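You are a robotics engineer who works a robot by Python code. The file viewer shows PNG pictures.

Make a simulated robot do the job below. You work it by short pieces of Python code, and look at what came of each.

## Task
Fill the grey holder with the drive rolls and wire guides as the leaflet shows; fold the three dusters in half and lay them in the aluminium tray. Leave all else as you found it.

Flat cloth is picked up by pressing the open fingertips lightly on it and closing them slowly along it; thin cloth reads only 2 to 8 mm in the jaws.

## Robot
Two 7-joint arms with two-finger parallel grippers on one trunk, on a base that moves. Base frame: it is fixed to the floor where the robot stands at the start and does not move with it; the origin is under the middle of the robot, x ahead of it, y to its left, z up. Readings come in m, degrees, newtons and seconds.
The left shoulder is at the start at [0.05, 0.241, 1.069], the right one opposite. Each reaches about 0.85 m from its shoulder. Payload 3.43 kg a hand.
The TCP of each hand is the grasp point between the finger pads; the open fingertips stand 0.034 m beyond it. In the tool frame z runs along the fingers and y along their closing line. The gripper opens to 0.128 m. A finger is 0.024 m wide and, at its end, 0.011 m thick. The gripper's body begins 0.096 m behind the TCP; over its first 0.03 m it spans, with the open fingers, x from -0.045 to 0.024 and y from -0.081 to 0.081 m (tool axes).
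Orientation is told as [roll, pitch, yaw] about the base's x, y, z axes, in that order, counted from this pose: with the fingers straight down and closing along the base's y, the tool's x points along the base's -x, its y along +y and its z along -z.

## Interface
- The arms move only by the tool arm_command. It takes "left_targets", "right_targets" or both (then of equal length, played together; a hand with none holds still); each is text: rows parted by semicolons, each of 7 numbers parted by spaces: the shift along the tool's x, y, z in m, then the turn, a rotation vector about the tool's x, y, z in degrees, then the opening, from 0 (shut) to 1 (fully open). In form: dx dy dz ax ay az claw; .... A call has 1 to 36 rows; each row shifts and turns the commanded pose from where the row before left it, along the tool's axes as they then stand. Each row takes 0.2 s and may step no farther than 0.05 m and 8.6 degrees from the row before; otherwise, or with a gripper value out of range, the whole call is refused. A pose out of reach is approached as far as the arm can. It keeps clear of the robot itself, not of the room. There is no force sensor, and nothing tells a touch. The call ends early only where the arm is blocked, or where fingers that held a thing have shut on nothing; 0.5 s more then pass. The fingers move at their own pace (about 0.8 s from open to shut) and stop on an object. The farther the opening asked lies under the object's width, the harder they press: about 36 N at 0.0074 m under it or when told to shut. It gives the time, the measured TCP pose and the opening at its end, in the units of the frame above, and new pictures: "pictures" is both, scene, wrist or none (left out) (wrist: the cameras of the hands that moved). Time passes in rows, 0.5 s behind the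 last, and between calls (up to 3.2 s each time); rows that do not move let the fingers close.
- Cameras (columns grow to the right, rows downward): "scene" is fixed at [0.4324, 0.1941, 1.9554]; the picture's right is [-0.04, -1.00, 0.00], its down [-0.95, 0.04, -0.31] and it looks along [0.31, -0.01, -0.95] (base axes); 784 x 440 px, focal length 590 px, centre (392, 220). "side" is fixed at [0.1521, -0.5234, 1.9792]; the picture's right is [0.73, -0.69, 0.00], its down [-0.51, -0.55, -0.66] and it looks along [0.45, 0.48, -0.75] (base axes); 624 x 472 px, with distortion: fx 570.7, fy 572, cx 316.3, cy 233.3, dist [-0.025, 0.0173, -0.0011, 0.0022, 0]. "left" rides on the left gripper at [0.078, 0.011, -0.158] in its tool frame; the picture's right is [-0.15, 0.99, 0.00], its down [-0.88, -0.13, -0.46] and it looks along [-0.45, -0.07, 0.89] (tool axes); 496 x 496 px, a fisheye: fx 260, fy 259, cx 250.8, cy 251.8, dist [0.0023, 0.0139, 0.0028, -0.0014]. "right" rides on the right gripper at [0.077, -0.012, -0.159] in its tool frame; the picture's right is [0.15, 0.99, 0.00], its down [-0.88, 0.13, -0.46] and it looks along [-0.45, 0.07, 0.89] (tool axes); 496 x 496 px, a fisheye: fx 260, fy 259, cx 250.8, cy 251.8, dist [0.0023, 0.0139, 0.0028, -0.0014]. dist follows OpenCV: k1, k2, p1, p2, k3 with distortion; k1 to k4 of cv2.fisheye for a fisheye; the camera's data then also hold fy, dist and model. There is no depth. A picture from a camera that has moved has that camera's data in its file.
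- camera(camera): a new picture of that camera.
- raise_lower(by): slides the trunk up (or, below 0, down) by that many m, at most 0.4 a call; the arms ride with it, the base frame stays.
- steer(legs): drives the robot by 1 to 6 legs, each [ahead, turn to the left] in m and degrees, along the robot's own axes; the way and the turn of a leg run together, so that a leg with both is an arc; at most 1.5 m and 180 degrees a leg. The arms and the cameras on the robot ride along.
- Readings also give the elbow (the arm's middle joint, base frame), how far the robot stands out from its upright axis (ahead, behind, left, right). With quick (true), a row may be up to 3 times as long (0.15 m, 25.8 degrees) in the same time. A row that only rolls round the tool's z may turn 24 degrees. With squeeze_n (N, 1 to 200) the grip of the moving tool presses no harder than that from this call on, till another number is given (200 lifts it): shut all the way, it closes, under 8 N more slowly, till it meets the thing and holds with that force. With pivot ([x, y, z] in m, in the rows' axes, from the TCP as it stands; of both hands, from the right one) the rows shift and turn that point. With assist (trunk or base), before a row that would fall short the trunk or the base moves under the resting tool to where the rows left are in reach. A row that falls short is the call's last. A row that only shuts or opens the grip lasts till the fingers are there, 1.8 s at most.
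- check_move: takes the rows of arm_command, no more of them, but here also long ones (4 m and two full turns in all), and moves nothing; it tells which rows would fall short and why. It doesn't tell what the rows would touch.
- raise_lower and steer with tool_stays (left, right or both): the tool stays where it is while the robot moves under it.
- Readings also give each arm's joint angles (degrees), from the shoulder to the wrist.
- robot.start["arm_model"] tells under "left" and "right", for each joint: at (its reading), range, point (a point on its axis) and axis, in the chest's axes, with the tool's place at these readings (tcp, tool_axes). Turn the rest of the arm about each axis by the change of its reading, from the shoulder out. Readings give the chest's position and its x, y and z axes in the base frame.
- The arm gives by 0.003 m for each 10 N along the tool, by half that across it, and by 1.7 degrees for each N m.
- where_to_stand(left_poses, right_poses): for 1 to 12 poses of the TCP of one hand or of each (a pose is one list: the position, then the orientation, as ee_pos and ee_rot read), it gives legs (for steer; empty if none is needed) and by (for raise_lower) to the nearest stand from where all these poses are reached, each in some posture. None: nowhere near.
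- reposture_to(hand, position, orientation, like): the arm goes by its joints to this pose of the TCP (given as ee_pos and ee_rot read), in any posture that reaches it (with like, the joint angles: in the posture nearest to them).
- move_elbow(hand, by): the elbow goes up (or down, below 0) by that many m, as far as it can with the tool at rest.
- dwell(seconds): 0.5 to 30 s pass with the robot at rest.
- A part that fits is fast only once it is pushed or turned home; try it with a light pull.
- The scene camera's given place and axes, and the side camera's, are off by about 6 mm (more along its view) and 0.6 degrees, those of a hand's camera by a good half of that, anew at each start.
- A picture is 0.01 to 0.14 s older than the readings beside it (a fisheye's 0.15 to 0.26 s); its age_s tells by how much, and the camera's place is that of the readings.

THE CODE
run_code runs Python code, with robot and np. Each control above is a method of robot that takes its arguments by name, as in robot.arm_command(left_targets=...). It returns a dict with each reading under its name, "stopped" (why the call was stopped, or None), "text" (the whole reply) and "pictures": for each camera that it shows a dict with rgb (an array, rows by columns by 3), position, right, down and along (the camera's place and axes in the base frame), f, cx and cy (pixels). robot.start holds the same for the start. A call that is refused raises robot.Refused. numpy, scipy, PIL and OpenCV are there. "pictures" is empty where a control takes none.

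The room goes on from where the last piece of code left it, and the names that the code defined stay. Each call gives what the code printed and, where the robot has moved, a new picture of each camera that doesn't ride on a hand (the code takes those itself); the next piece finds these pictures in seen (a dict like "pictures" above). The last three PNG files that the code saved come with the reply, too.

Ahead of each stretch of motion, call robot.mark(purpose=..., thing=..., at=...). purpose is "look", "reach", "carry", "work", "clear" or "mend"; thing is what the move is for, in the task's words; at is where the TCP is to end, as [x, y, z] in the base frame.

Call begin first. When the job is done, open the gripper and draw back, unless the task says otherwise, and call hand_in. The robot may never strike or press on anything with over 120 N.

Request:
begin()

```text
The code runs in /workdir/runs/start0.
clock: 0.0
left_ee_pos: [0.498, 0.2345, 1.0581]
left_ee_rot: [-0.1, 0.0, 0.0]
left_gripper_width: 0.1279
left_joint angles: [132.9, 34.0, -117.1, 77.3, -56.2, 97.4, -143.0]
left_elbow: [0.252, 0.4, 1.244]
right_ee_pos: [0.3943, -0.1959, 1.0353]
right_ee_rot: [0.1, -0.1, 0.0]
right_gripper_width: 0.1279
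right_joint angles: [130.2, 44.4, -102.4, 105.3, -58.4, 98.3, -119.9]
right_elbow: [0.232, -0.444, 1.217]
trunk travel left (down, up): [-0.24, 0.161]
robot x, y, heading: [-0.0013, -0.0, -0.0]
stands out: [0.55, 0.28, 0.47, 0.51]
chest position: [-0.0, -0.0, 1.0687]
chest axes: [[1.0, 0.0, 0.0], [0.0, 1.0, 0.0], [0.0, 0.0, 1.0]]
at 0 s; pictures: scene, side
```

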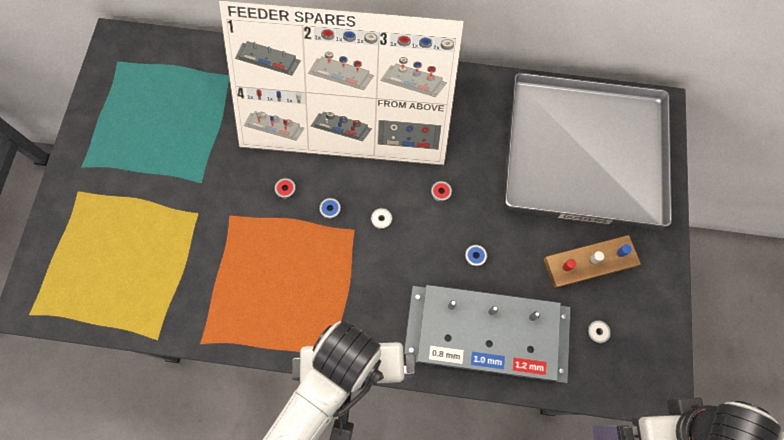

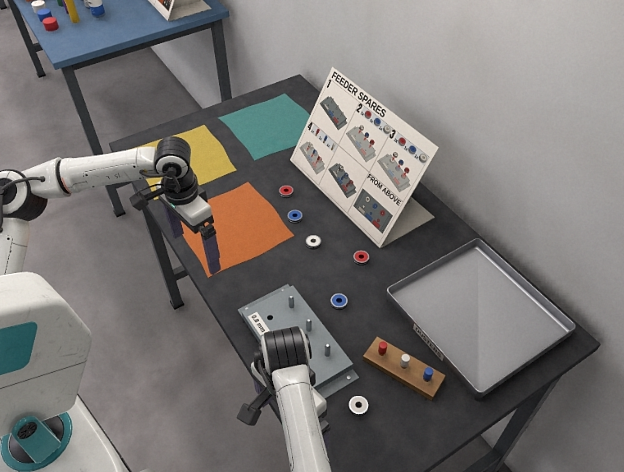

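```python
import cv2, json
from PIL import Image
s=robot.start
print(s.keys())
print({k:v for k,v in s.items() if k not in('pictures','text')})
for c in ['scene','side','left','right']:
    r=robot.camera(camera=c)
    p=r['pictures'][c]
    print(c,{k:v for k,v in p.items() if k!='rgb'})
    globals()['P0_'+c]=p
    Image.fromarray(p['rgb']).save(f'p0_{c}.png')
def crop(p,x0,y0,x1,y1,k,name):
    im=p['rgb'] if isinstance(p,dict) else p
    c=cv2.resize(im[y0:y1,x0:x1],None,fx=k,fy=k,interpolation=cv2.INTER_CUBIC)
    Image.fromarray(c).save(name)
crop(P0_scene,210,0,480,175,5,'leaf.png')
```

```text
dict_keys(['stopped', 'text', 'clock', 'left_ee_pos', 'left_ee_rot', 'left_gripper_width', 'left_joint angles', 'left_elbow', 'right_ee_pos', 'right_ee_rot', 'right_gripper_width', 'right_joint angles', 'right_elbow', 'trunk travel left (down, up)', 'robot x, y, heading', 'stands out', 'chest position', 'chest axes', 'pictures', 'arm_model'])
{'stopped': None, 'clock': 0.0, 'left_ee_pos': [0.498, 0.2345, 1.0581], 'left_ee_rot': [-0.1, 0.0, 0.0], 'left_gripper_width': 0.1279, 'left_joint angles': [132.9, 34.0, -117.1, 77.3, -56.2, 97.4, -143.0], 'left_elbow': [0.252, 0.4, 1.244], 'right_ee_pos': [0.3943, -0.1959, 1.0353], 'right_ee_rot': [0.1, -0.1, 0.0], 'right_gripper_width': 0.1279, 'right_joint angles': [130.2, 44.4, -102.4, 105.3, -58.4, 98.3, -119.9], 'right_elbow': [0.232, -0.444, 1.217], 'trunk travel left (down, up)': [-0.24, 0.161], 'robot x, y, heading': [-0.0013, -0.0, -0.0], 'stands out': [0.55, 0.28, 0.47, 0.51], 'chest position': [-0.0, -0.0, 1.0687], 'chest axes': [[1.0, 0.0, 0.0], [0.0, 1.0, 0.0], [0.0, 0.0, 1.0]], 'arm_model': {'left': {'at': [132.95, 34.0, -117.08, 77.27, -56.25, 97.43, -142.96], 'range': [[-66.0, 170.0], [-23.0, 147.0], [-147.0, 147.0],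 [2.0, 144.0], [-164.0, 164.0], [-115.0, 115.0], [-172.0, 172.0]], 'point': [[0.05, 0.1767, 0.0], [0.05, 0.2411, 0.0], [0.1064, 0.2932, 0.0525], [0.2516, 0.3997, 0.1752], [0.3365, 0.3566, 0.1987], [0.498, 0.2349, 0.2253], [0.498, 0.2348, 0.1703]], 'axis': [[0.0, -1.0, 0.0], [-0.6813, 0.0, 0.732], [-0.6068, -0.5592, -0.5648], [0.4203, 0.3774, -0.8252], [-0.7918, 0.5967, -0.1303], [0.602, 0.7985, -0.0015], [0.0001, 0.0018, 1.0]], 'slides': [False, False, False, False, False, False, False], 'tcp': [0.498, 0.2345, -0.0107], 'tool_axes': [[-1.0, -0.0005, 0.0001], [-0.0005, 1.0, -0.0018], [-0.0001, -0.0018, -1.0]]}, 'right': {'at': [130.21, 44.37, -102.37, 105.34, -58.42, 98.27, -119.85], 'range': [[-66.0, 170.0], [-23.0, 147.0], [-147.0, 147.0], [2.0, 144.0], [-164.0, 164.0], [-115.0, 115.0], [-172.0, 172.0]], 'point': [[0.05, -0.1768, 0.0], [0.05, -0.2412, 0.0], [0.1008, -0.3062, 0.0429], [0.2324, -0.444, 0.1486], [0.2937, -0.3714, 0.1729], [0.3941, -0.1963, 0.2026], [0.3941, -0.1962, 0.1476]], 'axis': [[0.0, -1.0, 0.0], [0.6455, 0.0, -0.7637], [0.5459, -0.6993, 0.4614], [-0.5162, 0.1531, 0.8427], [0.492, 0.8583, 0.1455], [-0.8675, 0.4974, -0.0003], [0.0011, 0.0014, -1.0]], 'slides': [False, False, False, False, False, False, False], 'tcp': [0.3943, -0.1959, -0.0334], 'tool_axes': [[-1.0, -0.0005, -0.0011], [-0.0005, 1.0, 0.0014], [0.0011, 0.0014, -1.0]]}}}
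scene {'position': array([0.4324, 0.1941, 1.9554]), 'right': array([-0.0423, -0.9991,  0.    ]), 'down': array([-0.9499,  0.0402, -0.3101]), 'along': array([ 0.3098, -0.0131, -0.9507]), 'f': 589.6, 'cx': 392.0, 'cy': 220.0, 'age_s': 0.075}
side {'position': array([ 0.1521, -0.5234,  1.9792]), 'right': array([ 0.7276, -0.686 ,  0.    ]), 'down': array([-0.5143, -0.5454, -0.6618]), 'along': array([ 0.454 ,  0.4815, -0.7497]), 'f': 570.7, 'cx': 316.3, 'cy': 233.3, 'fy': 572.0, 'dist': array([-0.025 ,  0.0173, -0.0011,  0.0022,  0.    ]), 'model': 'radial', 'age_s': 0.086}
left {'position': array([0.4204, 0.2459, 1.2159]), 'right': array([ 0.1464,  0.9892, -0.002 ]), 'down': array([ 0.8802, -0.1294,  0.4567]), 'along': array([ 0.4515, -0.0686, -0.8896]), 'f': 260.0, 'cx': 250.8, 'cy': 251.8, 'fy': 259.0, 'dist': array([ 0.0023,  0.0139,  0.0028, -0.0014]), 'model': 'fisheye', 'age_s': 0.157}
right {'position': array([ 0.3159, -0.2075,  1.1949]), 'right': array([-1.464e-01,  9.893e-01,  7.000e-04]), 'down': array([0.8796, 0.1298, 0.4577]), 'along': array([ 0.4526,  0.0676, -0.8891]), 'f': 260.0, 'cx': 250.8, 'cy': 251.8, 'fy': 259.0, 'dist': array([ 0.0023,  0.0139,  0.0028, -0.0014]), 'model': 'fisheye', 'age_s': 0.231}
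at 0 s; pictures: p0_left.png, p0_right.png, leaf.png
```

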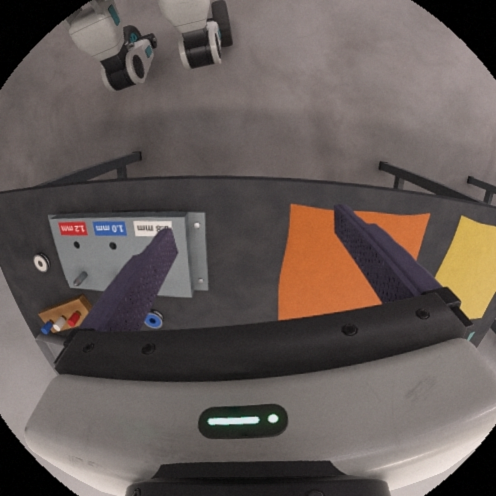

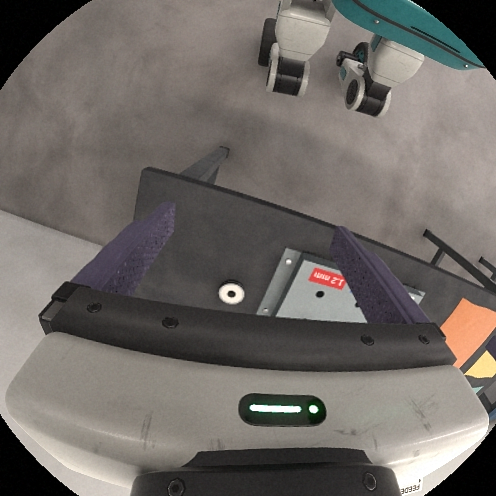

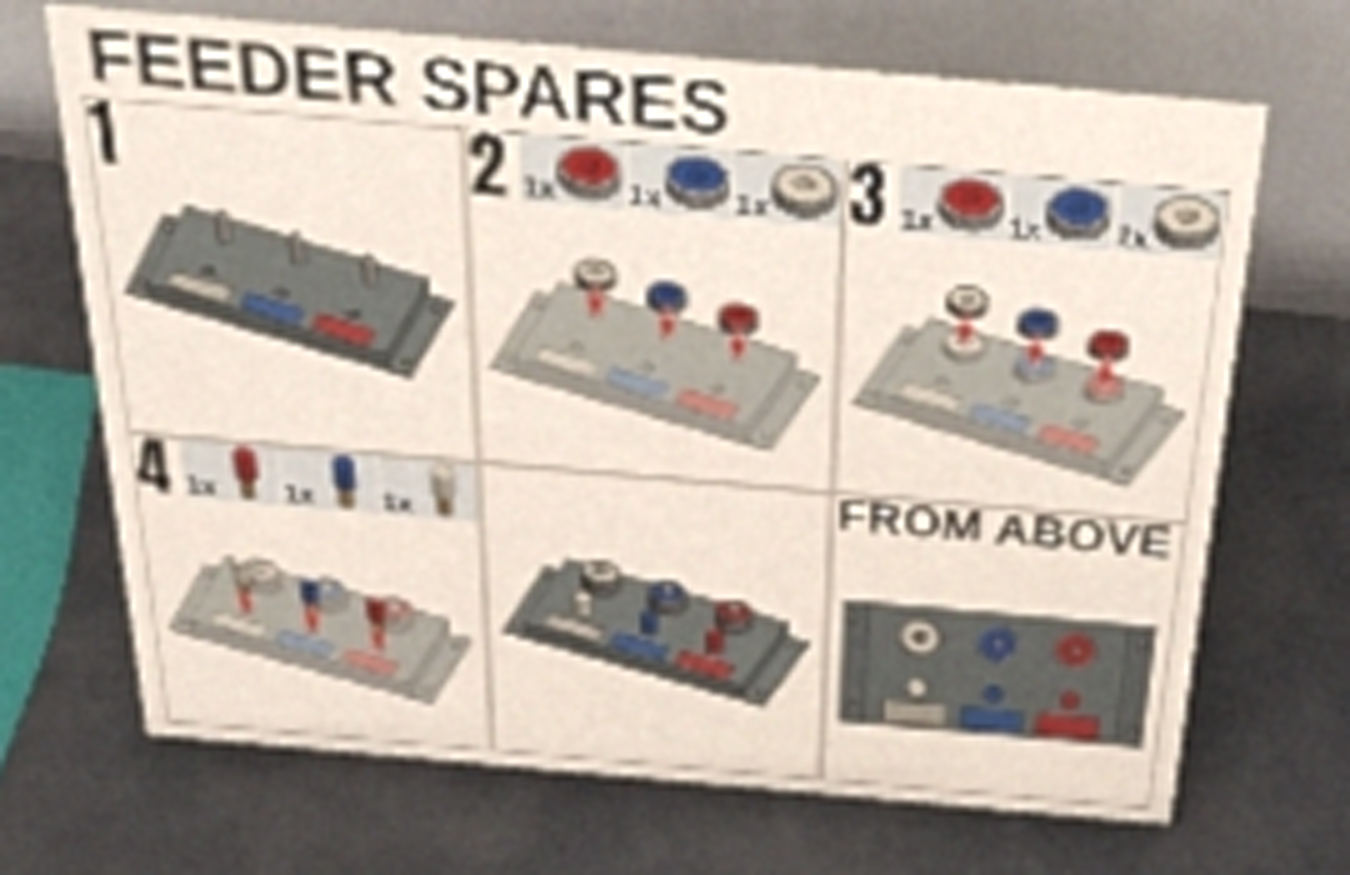

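```python
def avg(c,n=6):
    ps=[robot.camera(camera=c)['pictures'][c] for i in range(n)]
    p=dict(ps[-1]); p['rgb']=np.mean([q['rgb'].astype(float) for q in ps],0).round().astype(np.uint8)
    return p
A_scene=avg('scene',10); A_side=avg('side',10); A_left=avg('left',8); A_right=avg('right',8)
crop(A_scene,390,220,660,400,5,'a.png')
crop(A_side,225,270,455,430,6,'b.png')
crop(A_side,270,170,380,280,9,'c.png')
```

```text
at 0 s; pictures: a.png, b.png, c.png
```

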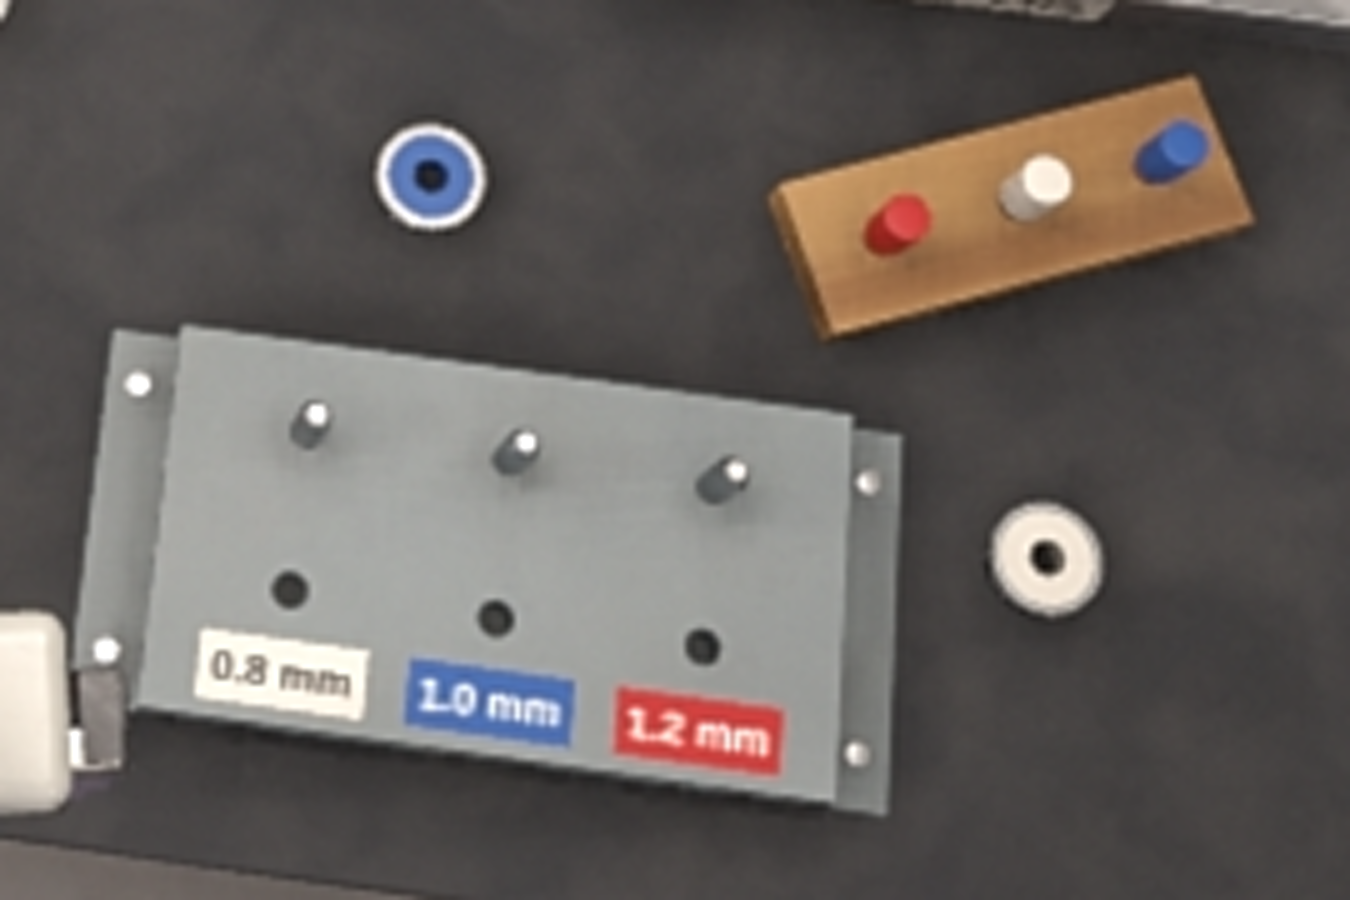

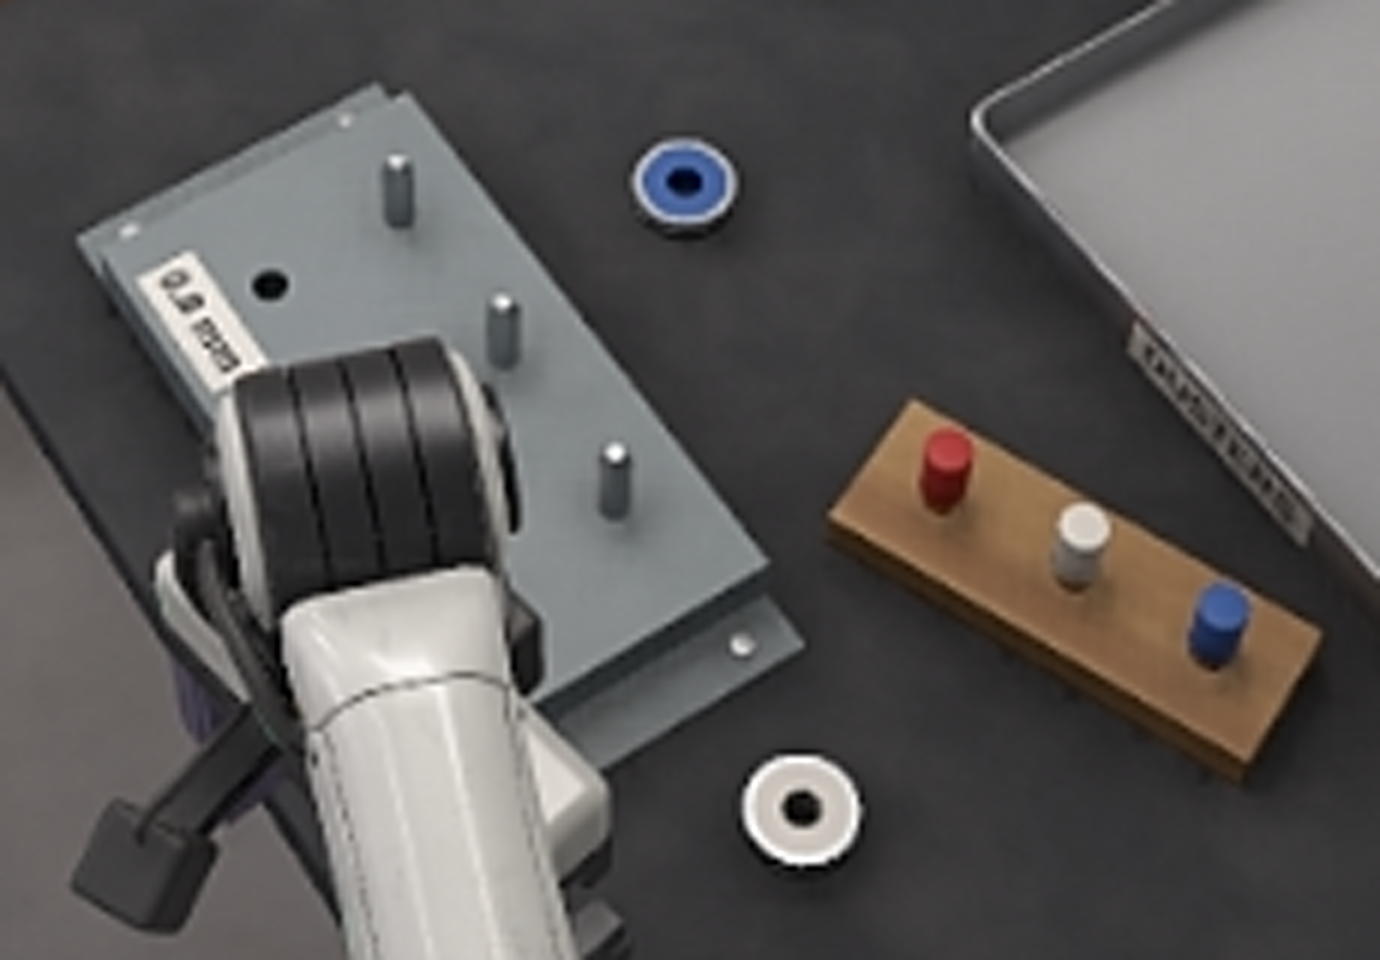

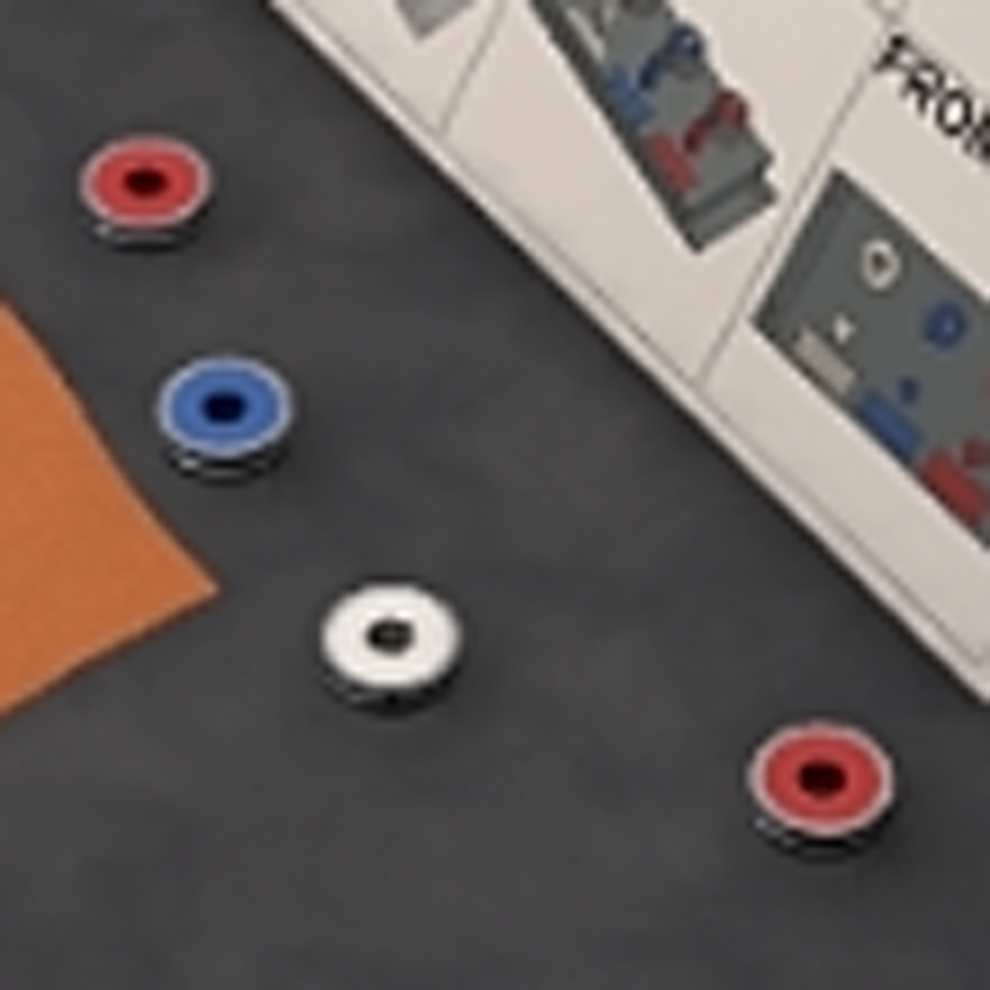

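```python
from scipy.spatial.transform import Rotation as Rot
from scipy.optimize import least_squares
def camR(p): 
    M=np.array([p['right'],p['down'],p['along']],float)
    u,_,vt=np.linalg.svd(M); return u@vt
def proj(p,X):
    X=np.atleast_2d(np.array(X,float))
    Xc=(X-p['position'])@camR(p).T
    fx=p['f'];fy=p.get('fy',fx)
    m=p.get('model')
    if m=='fisheye':
        r=np.hypot(Xc[:,0],Xc[:,1]); th=np.arctan2(r,Xc[:,2]); k=p['dist']
        td=th*(1+k[0]*th**2+k[1]*th**4+k[2]*th**6+k[3]*th**8)
        x=Xc[:,0]/np.maximum(r,1e-12)*td;y=Xc[:,1]/np.maximum(r,1e-12)*td
    else:
        x=Xc[:,0]/Xc[:,2];y=Xc[:,1]/Xc[:,2]
        if m=='radial':
            k1,k2,p1,p2,k3=p['dist'];r2=x*x+y*y;d=1+k1*r2+k2*r2**2+k3*r2**3
            x,y=x*d+2*p1*x*y+p2*(r2+2*x*x),y*d+p1*(r2+2*y*y)+2*p2*x*y
    return np.stack([fx*x+p['cx'],fy*y+p['cy']],1)
def ray(p,uv):
    uv=np.atleast_2d(np.array(uv,float))
    fx=p['f'];fy=p.get('fy',fx)
    x=(uv[:,0]-p['cx'])/fx;y=(uv[:,1]-p['cy'])/fy
    m=p.get('model')
    if m=='fisheye':
        td=np.hypot(x,y);th=td.copy();k=p['dist']
        for i in range(20):
            f=th*(1+k[0]*th**2+k[1]*th**4+k[2]*th**6+k[3]*th**8)-td
            df=1+3*k[0]*th**2+5*k[1]*th**4+7*k[2]*th**6+9*k[3]*th**8
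            th-=f/df
        s=np.sin(th)/np.maximum(td,1e-12)
        d=np.stack([x*s,y*s,np.cos(th)],1)
    else:
        if m=='radial':
            k1,k2,p1,p2,k3=p['dist'];x0,y0=x.copy(),y.copy()
            for i in range(20):
                r2=x*x+y*y;dd=1+k1*r2+k2*r2**2+k3*r2**3
                x,y=(x0-2*p1*x*y-p2*(r2+2*x*x))/dd,(y0-p1*(r2+2*y*y)-2*p2*x*y)/dd
        d=np.stack([x,y,np.ones_like(x)],1); d/=np.linalg.norm(d,axis=1)[:,None]
    return d@camR(p)
def onz(p,uv,z):
    d=ray(p,uv);t=(z-p['position'][2])/d[:,2]
    return (p['position']+d*t[:,None]).squeeze()
def tri(obs):
    A=np.zeros((3,3));b=np.zeros(3)
    for p,uv in obs:
        d=ray(p,uv)[0];M=np.eye(3)-np.outer(d,d);A+=M;b+=M@p['position']
    X=np.linalg.solve(A,b)
    return X,[np.round(proj(p,X)[0]-np.array(uv),2) for p,uv in obs]
np.set_printoptions(precision=4,suppress=True,linewidth=150)
def un(x,y,x0,y0,k): return (x0+(x+.5)/k-.5,y0+(y+.5)/k-.5)
sa=lambda x,y:un(x,y,390,220,5); sb=lambda x,y:un(x,y,225,270,6); sc=lambda x,y:un(x,y,270,170,9)
F={'blueA':(sa(431,176),sb(685,181)),'whiteA':(sa(1047,557),sb(801,808)),
'pegW':(sa(316,412),sb(398,162)),'pegB':(sa(526,441),sb(504,302)),'pegR':(sa(736,469),sb(617,452)),
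'holeW':(sa(289,590),sb(270,285)),'gR':(sa(906,217),sb(948,450)),'gW':(sa(1046,179),sb(1085,526)),'gB':(sa(1185,143),sb(1223,604)),
'scr1':(sa(138,384),sb(345,121)),'scr2':(sa(105,650),sb(129,232)),'scr3':(sa(868,481),sb(742,645)),
'hc1':(sa(183,324),sb(408,92)),'hc2':(sa(853,415),sb(768,563)),'hf2':(sa(903,435),sb(804,645)),'hf1':(sa(114,329),sb(378,83)),
'wb1':(sa(778,187),sb(917,399)),'wb2':(sa(1194,74),sb(1322,632)),'wb3':(sa(1255,219),sb(1247,762)),'wb4':(sa(832,333),sb(830,514)),
'redB':((285,187.5),sc(146,182)),'blueB':((330,207.5),sc(225,407)),'whiteB':((381.3,218),sc(391,636)),'redA':((441.3,190.5),sc(821,778))}
for k,(a,b) in F.items():
    print(k,*tri([(A_scene,a),(A_side,b)]))
crop(A_left,20,190,230,350,6,'a.png')
crop(A_right,200,220,440,340,6,'b.png')
crop(A_scene,265,165,465,240,7,'c.png')
```

```text
blueA [0.7244 0.0156 0.844 ] [array([ 1.34, -3.96]), array([-3.03,  1.53])]
whiteA [ 0.567  -0.201   0.8458] [array([ 1.2 , -3.77]), array([-3.18,  1.53])]
pegW [0.6245 0.0732 0.8958] [array([ 1.36, -4.05]), array([-3.06,  1.36])]
pegB [ 0.6106 -0.0016  0.8968] [array([ 1.35, -4.09]), array([-3.17,  1.45])]
pegR [ 0.5972 -0.076   0.8968] [array([ 1.31, -4.02]), array([-3.19,  1.5 ])]
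holeW [0.5657 0.0839 0.8602] [array([ 1.4 , -4.17]), array([-3.22,  1.31])]
gR [ 0.6899 -0.1536  0.8854] [array([ 1.31, -3.82]), array([-3.06,  1.62])]
gW [ 0.7024 -0.2082  0.8855] [array([ 1.35, -3.86]), array([-3.15,  1.71])]
gB [ 0.7136 -0.262   0.8868] [array([ 1.37, -3.8 ]), array([-3.15,  1.75])]
scr1 [0.6477 0.1343 0.8391] [array([ 1.26, -3.66]), array([-2.77,  1.2 ])]
scr2 [0.5486 0.152  0.8407] [array([ 1.37, -3.99]), array([-3.05,  1.15])]
scr3 [ 0.5994 -0.1404  0.8378] [array([ 1.24, -3.81]), array([-3.14,  1.51])]
hc1 [0.6668 0.1168 0.8581] [array([ 1.35, -3.94]), array([-2.96,  1.33])]
hc2 [ 0.6208 -0.1315  0.8597] [array([ 1.24, -3.76]), array([-3.05,  1.5 ])]
hf2 [ 0.616  -0.156   0.8377] [array([ 1.2 , -3.67]), array([-3.03,  1.49])]
hf1 [0.671  0.1418 0.8353] [array([ 1.4 , -4.06]), array([-3.06,  1.35])]
wb1 [ 0.714  -0.1181  0.8493] [array([ 1.56, -4.51]), array([-3.6 ,  1.89])]
wb2 [ 0.7501 -0.2853  0.8507] [array([ 1.25, -3.43]), array([-2.87,  1.63])]
wb3 [ 0.6909 -0.2986  0.8516] [array([ 1.24, -3.49]), array([-2.97,  1.62])]
wb4 [ 0.6544 -0.1303  0.8519] [array([ 1.37, -4.07]), array([-3.3 ,  1.66])]
redB [0.883  0.3898 0.8397] [array([ 1.37, -4.  ]), array([-2.7 ,  1.36])]
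blueB [0.8353 0.2988 0.8413] [array([ 1.36, -3.96]), array([-2.75,  1.37])]
whiteB [0.8087 0.1967 0.8422] [array([ 1.39, -4.08]), array([-2.92,  1.48])]
redA [0.8617 0.0735 0.842 ] [array([ 1.27, -3.82]), array([-2.76,  1.57])]
at 0 s; pictures: a.png, b.png, c.png
```

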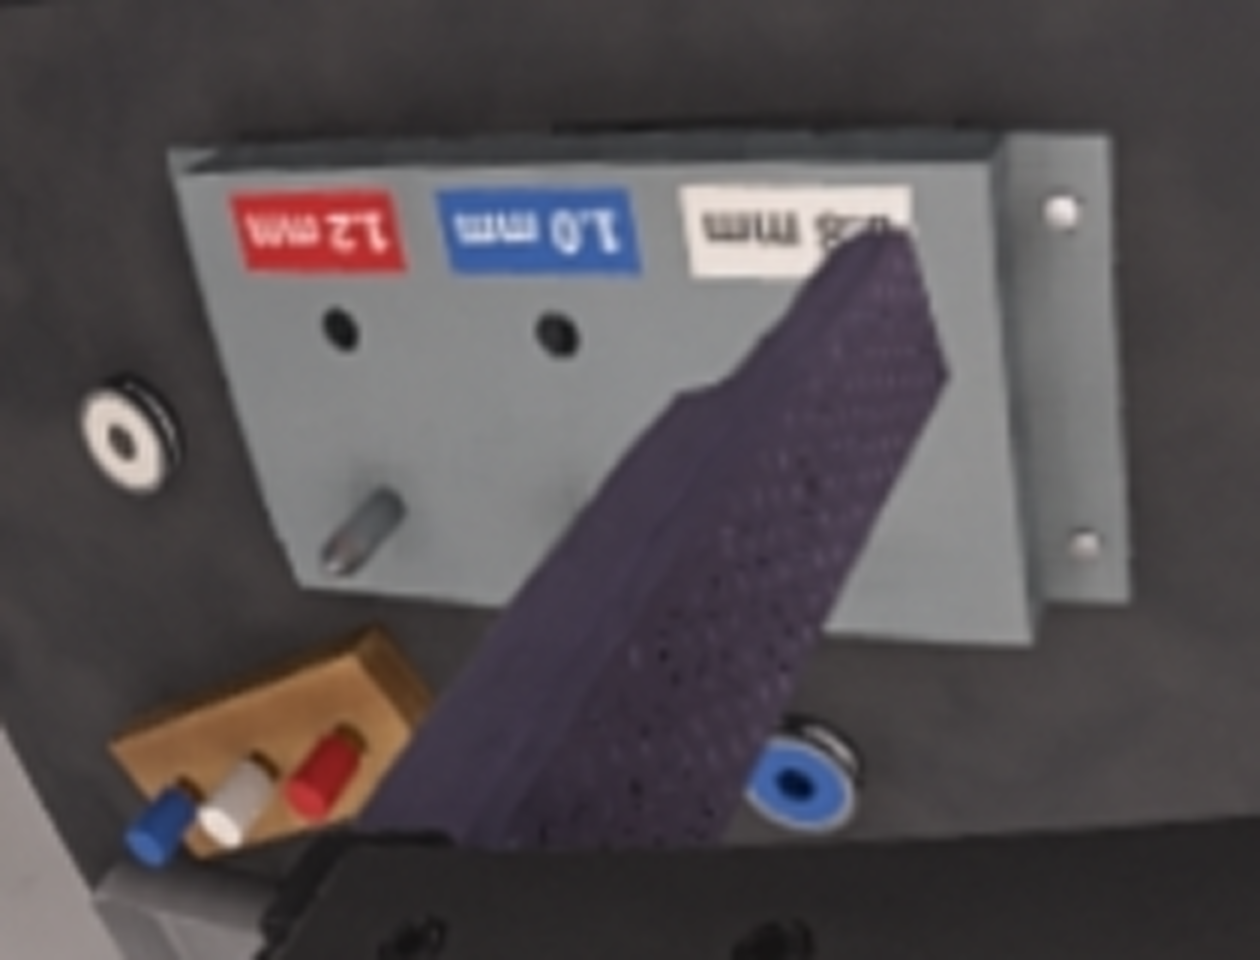

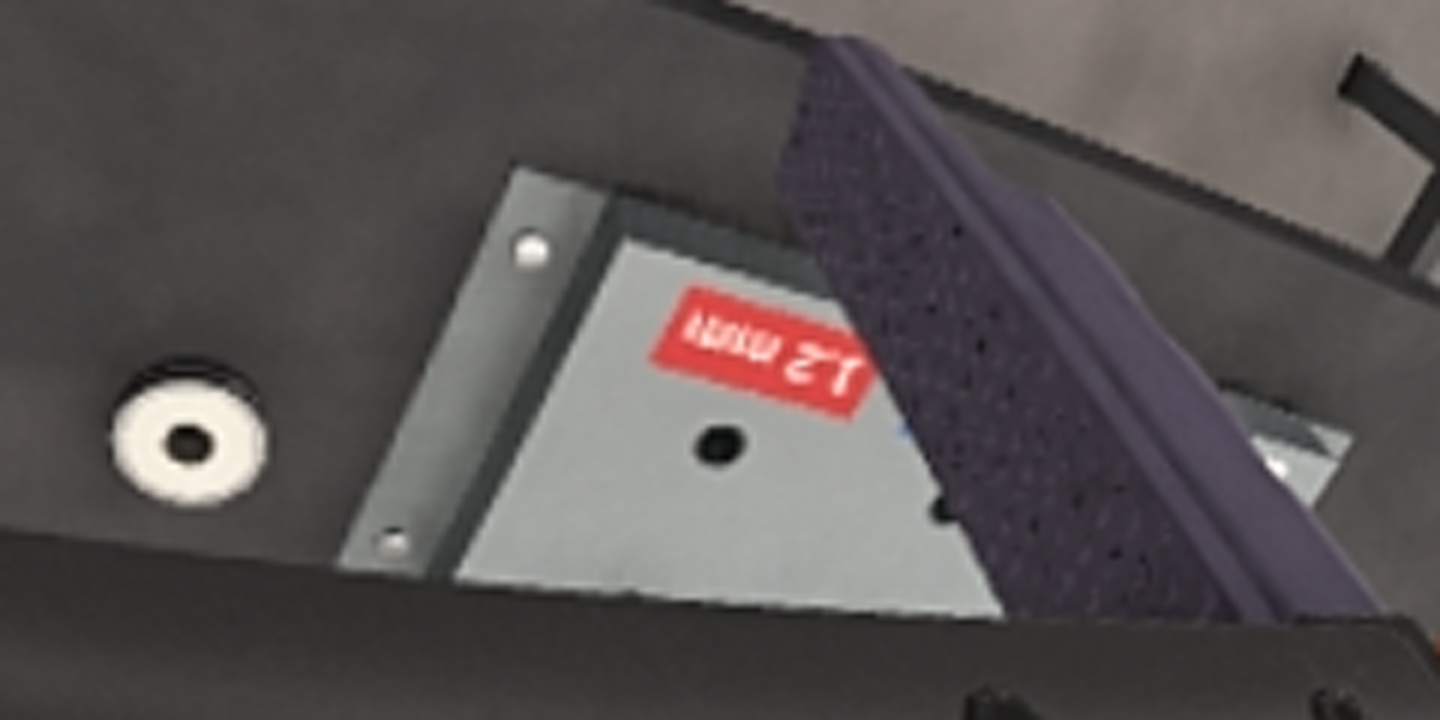

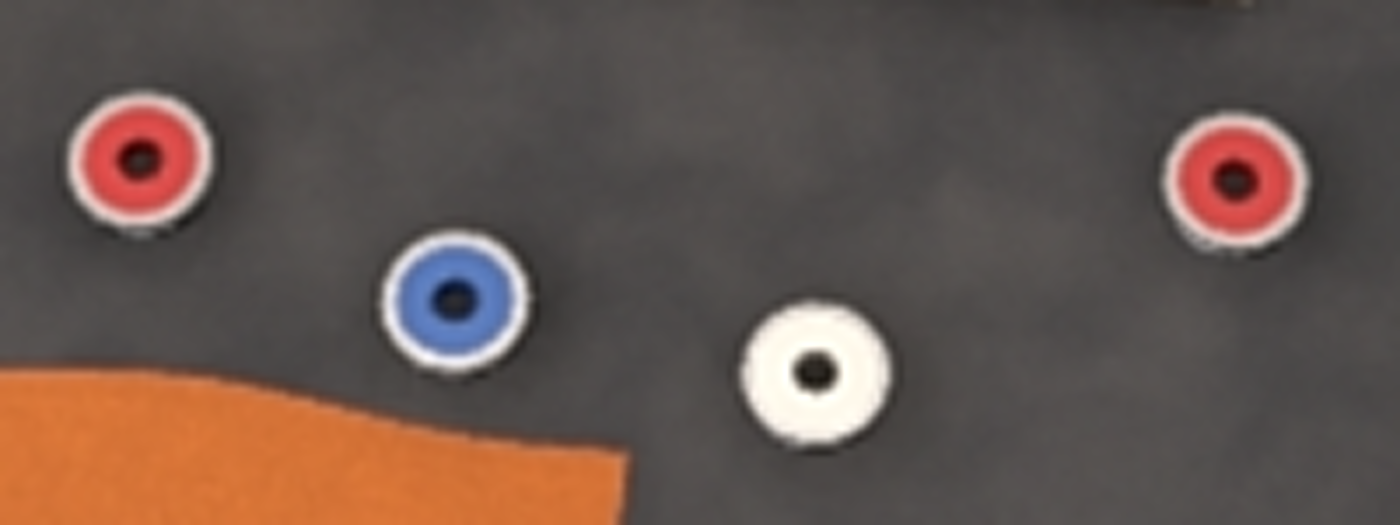

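```python
sl=lambda x,y:un(x,y,20,190,6); sr=lambda x,y:un(x,y,200,220,6); sd=lambda x,y:un(x,y,265,165,7)
A_scene['cam']='scene';A_side['cam']='side';A_left['cam']='left';A_right['cam']='right'
OBS=[] # (name,pic,uv,sigma)
F['redB']=(sd(140,160),F['redB'][1]);F['blueB']=(sd(455,301),F['blueB'][1]);F['whiteB']=(sd(816,372),F['whiteB'][1]);F['redA']=(sd(1236,180),F['redA'][1])
for k,(a,b) in F.items():
    sg=0.6 if k[:2] in('wb','hc','hf','sc') else 0.3
    OBS+= [(k,A_scene,a,sg),(k,A_side,b,sg)]
OBS+=[('holeB',A_scene,sa(496,618),.3),('holeR',A_scene,sa(703,647),.3),('scr4',A_scene,sa(857,753),.6),('hc3',A_scene,sa(833,801),.6),('hf3',A_scene,sa(886,815),.6),('hc4',A_scene,sa(138,705),.8),('hf4',A_side,sb(77,238),.6)]
for k,uv,sg in [('whiteA',(122,441),.3),('holeR',(341,329),.3),('holeB',(557,334),.3),('blueA',(795,785),.3),('scr2',(1062,212),.6),('scr1',(1085,544),.6),('hc1',(1033,645),.6),('hf1',(1131,602),.6),('hf4',(1111,132),.6),('hc4',(989,162),.6),('hc2',(301,586),.6),('hf3',(166,149),.6),('gW',(222,825),.5),('gR',(309,798),.5),('gB',(146,848),.5),('pegR',(338,562),.6),('wb3',(109,746),.8)]:
    OBS.append((k,A_left,sl(*uv),sg))
for k,uv,sg in [('whiteA',(189,443),.3),('holeR',(720,444),.3),('scr4',(530,248),.6),('scr3',(393,540),.6),('hf3',(518,166),.6),('hc3',(625,238),.6),('hf4',(1355,436),.6)]:
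    OBS.append((k,A_right,sr(*uv),sg))
CAMS=['scene','side','left','right']
ERR={c:np.zeros(6) for c in CAMS}
def corr(p,e=None):
    if e is None: e=ERR[p['cam']]
    R=camR(p); q=dict(p)
    q['position']=np.array(p['position'])+R.T@e[:3]
    R2=Rot.from_rotvec(e[3:]).as_matrix().T@R
    q['right'],q['down'],q['along']=R2
    return q
SAMEZ=[['blueA','whiteA','redA','blueB','whiteB','redB'],['pegW','pegB','pegR'],['holeW','holeB','holeR','hc1','hc2','hc3','hc4'],['gR','gW','gB'],['hf1','hf2','hf3','hf4'],['wb1','wb2','wb3','wb4']]
PTS={}
EXTRA=[]
def bundle(verbose=True):
    global ERR
    names=sorted({o[0] for o in OBS})
    for n in names:
        if n not in PTS:
            ob=[(corr(o[1]),o[2]) for o in OBS if o[0]==n]
            PTS[n]=tri(ob)[0] if len(ob)>1 else onz(ob[0][0],ob[0][1],0.84)
    idx={n:i for i,n in enumerate(names)}
    pics={}
    for o in OBS: pics.setdefault(id(o[1]),[o[1],[]])[1].append(o)
    def res(x):
        E={c:x[6*i:6*i+6] for i,c in enumerate(CAMS)}
        X=x[24:].reshape(-1,3); r=[]
        for p,os_ in pics.values():
            q=corr(p,E[p['cam']])
            r.append(((proj(q,X[[idx[o[0]] for o in os_]])-np.array([o[2] for o in os_]))/np.array([o[3] for o in os_])[:,None]).ravel())
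        for c in CAMS:
            s=(0.004,0.004,0.007,)+(np.radians(.4),)*3 if c in('scene','side') else (0.0022,0.0022,0.003)+(np.radians(.25),)*3
            r.append(E[c]/np.array(s))
        for g in SAMEZ:
            z=X[[idx[n] for n in g if n in idx],2]; r.append((z-z.mean())/0.0004)
        for f in EXTRA: r.append(np.atleast_1d(f(E,{n:X[i] for n,i in idx.items()})))
        return np.concatenate(r)
    x0=np.concatenate([ERR[c] for c in CAMS]+[PTS[n] for n in names])
    s=least_squares(res,x0,x_scale=0.001,loss='soft_l1',f_scale=2)
    ERR={c:s.x[6*i:6*i+6] for i,c in enumerate(CAMS)}
    C=np.linalg.inv(s.jac.T@s.jac);sd_=np.sqrt(np.diag(C))
    for n in names: PTS[n]=s.x[24:].reshape(-1,3)[idx[n]]
    if verbose:
        print('cost',s.cost,len(s.fun))
        for i,c in enumerate(CAMS): print(c,ERR[c][:3]*1000,np.degrees(ERR[c][3:]))
        for n in names: print(n,PTS[n],(sd_[24:].reshape(-1,3)[idx[n]]*1000).round(1),[ (o[1]['cam'][:2],round(float(np.linalg.norm(proj(corr(o[1]),PTS[n])[0]-o[2])),1)) for o in OBS if o[0]==n])
bundle()
crop(A_scene,0,0,400,380,3,'a.png')
crop(A_scene,480,50,720,300,4,'b.png')
crop(A_side,0,0,624,472,2,'c.png')
```

```text
cost 11.709400299767182 209
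scene [ 0.9428 -1.1598 -1.056 ] [ 0.1738  0.4413 -0.0105]
side [-1.1463  0.9801 -2.3906] [ 0.1246 -0.3934  0.0334]
left [-0.3225 -0.1788 -0.4671] [ 0.1213  0.0548 -0.0206]
right [0.5287 0.4045 1.0902] [-0.0247 -0.0069  0.0404]
blueA [0.7151 0.0119 0.8663] [2.9 2.  3.4] [('sc', 0.1), ('si', 0.1), ('le', 0.1)]
blueB [0.8226 0.2901 0.8662] [3.5 2.7 3.4] [('sc', 0.0), ('si', 0.1)]
gB [ 0.7055 -0.2616  0.9065] [2.8 2.4 3.3] [('sc', 0.1), ('si', 0.2), ('le', 0.3)]
gR [ 0.6818 -0.1545  0.9062] [2.7 2.1 3.3] [('sc', 0.1), ('si', 0.1), ('le', 0.3)]
gW [ 0.694  -0.2083  0.9063] [2.8 2.2 3.3] [('sc', 0.1), ('si', 0.1), ('le', 0.0)]
hc1 [0.6587 0.1117 0.88  ] [2.7 2.  3.2] [('sc', 0.1), ('si', 0.2), ('le', 0.1)]
hc2 [ 0.6144 -0.1328  0.88  ] [2.6 2.1 3.2] [('sc', 0.1), ('si', 0.3), ('le', 0.4)]
hc3 [ 0.4777 -0.1078  0.88  ] [2.2 1.9 3.2] [('sc', 0.1), ('ri', 0.1)]
hc4 [0.5216 0.1365 0.88  ] [2.3 2.  3.2] [('sc', 0.2), ('le', 0.1)]
hf1 [0.6626 0.136  0.858 ] [2.8 2.1 3.4] [('sc', 0.1), ('si', 0.1), ('le', 0.1)]
hf2 [ 0.6093 -0.1572  0.8581] [2.7 2.2 3.4] [('sc', 0.2), ('si', 0.2)]
hf3 [ 0.473  -0.1321  0.8581] [2.2 2.  3.4] [('sc', 0.0), ('le', 0.1), ('ri', 0.1)]
hf4 [0.5259 0.1614 0.858 ] [2.3 2.1 3.4] [('si', 0.6), ('le', 0.2), ('ri', 0.2)]
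holeB [0.5465 0.0054 0.88  ] [2.2 1.8 3.2] [('sc', 0.1), ('le', 0.1)]
holeR [ 0.5332 -0.0679  0.88  ] [2.2 1.8 3.1] [('sc', 0.1), ('le', 0.1), ('ri', 0.0)]
holeW [0.5597 0.0794 0.88  ] [2.3 1.9 3.2] [('sc', 0.0), ('si', 0.0)]
pegB [ 0.6042 -0.0047  0.915 ] [2.4 1.8 3.2] [('sc', 0.1), ('si', 0.2)]
pegR [ 0.5909 -0.078   0.9148] [2.3 1.9 3.2] [('sc', 0.2), ('si', 0.2), ('le', 1.7)]
pegW [0.6176 0.069  0.9149] [2.4 1.9 3.2] [('sc', 0.1), ('si', 0.1)]
redA [0.8495 0.069  0.8662] [3.5 2.2 3.4] [('sc', 0.1), ('si', 0.1)]
redB [0.8686 0.3787 0.8662] [3.8 3.1 3.4] [('sc', 0.0), ('si', 0.0)]
scr1 [0.64   0.1286 0.8609] [2.8 2.1 3.9] [('sc', 0.4), ('si', 0.4), ('le', 0.1)]
scr2 [0.5429 0.1461 0.8617] [2.4 2.  4. ] [('sc', 0.2), ('si', 0.4), ('le', 0.1)]
scr3 [ 0.5928 -0.1418  0.8581] [2.6 2.1 3.8] [('sc', 0.1), ('si', 0.0), ('ri', 0.1)]
scr4 [ 0.4949 -0.1244  0.8585] [2.4 2.  3.9] [('sc', 0.0), ('ri', 0.0)]
wb1 [ 0.7045 -0.1194  0.8725] [3.  2.3 3.6] [('sc', 0.7), ('si', 0.8)]
wb2 [ 0.7409 -0.2842  0.8726] [3.2 2.6 3.6] [('sc', 0.3), ('si', 0.3)]
wb3 [ 0.683  -0.2976  0.8726] [3.  2.6 3.6] [('sc', 0.2), ('si', 0.3), ('le', 0.2)]
wb4 [ 0.6469 -0.1317  0.8726] [2.7 2.2 3.6] [('sc', 0.2), ('si', 0.2)]
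whiteA [ 0.5609 -0.2017  0.8662] [2.4 2.1 3.4] [('sc', 0.1), ('si', 0.1), ('le', 0.1), ('ri', 0.1)]
whiteB [0.7974 0.19   0.8662] [3.3 2.3 3.4] [('sc', 0.0), ('si', 0.0)]
at 0 s; pictures: a.png, b.png, c.png
```

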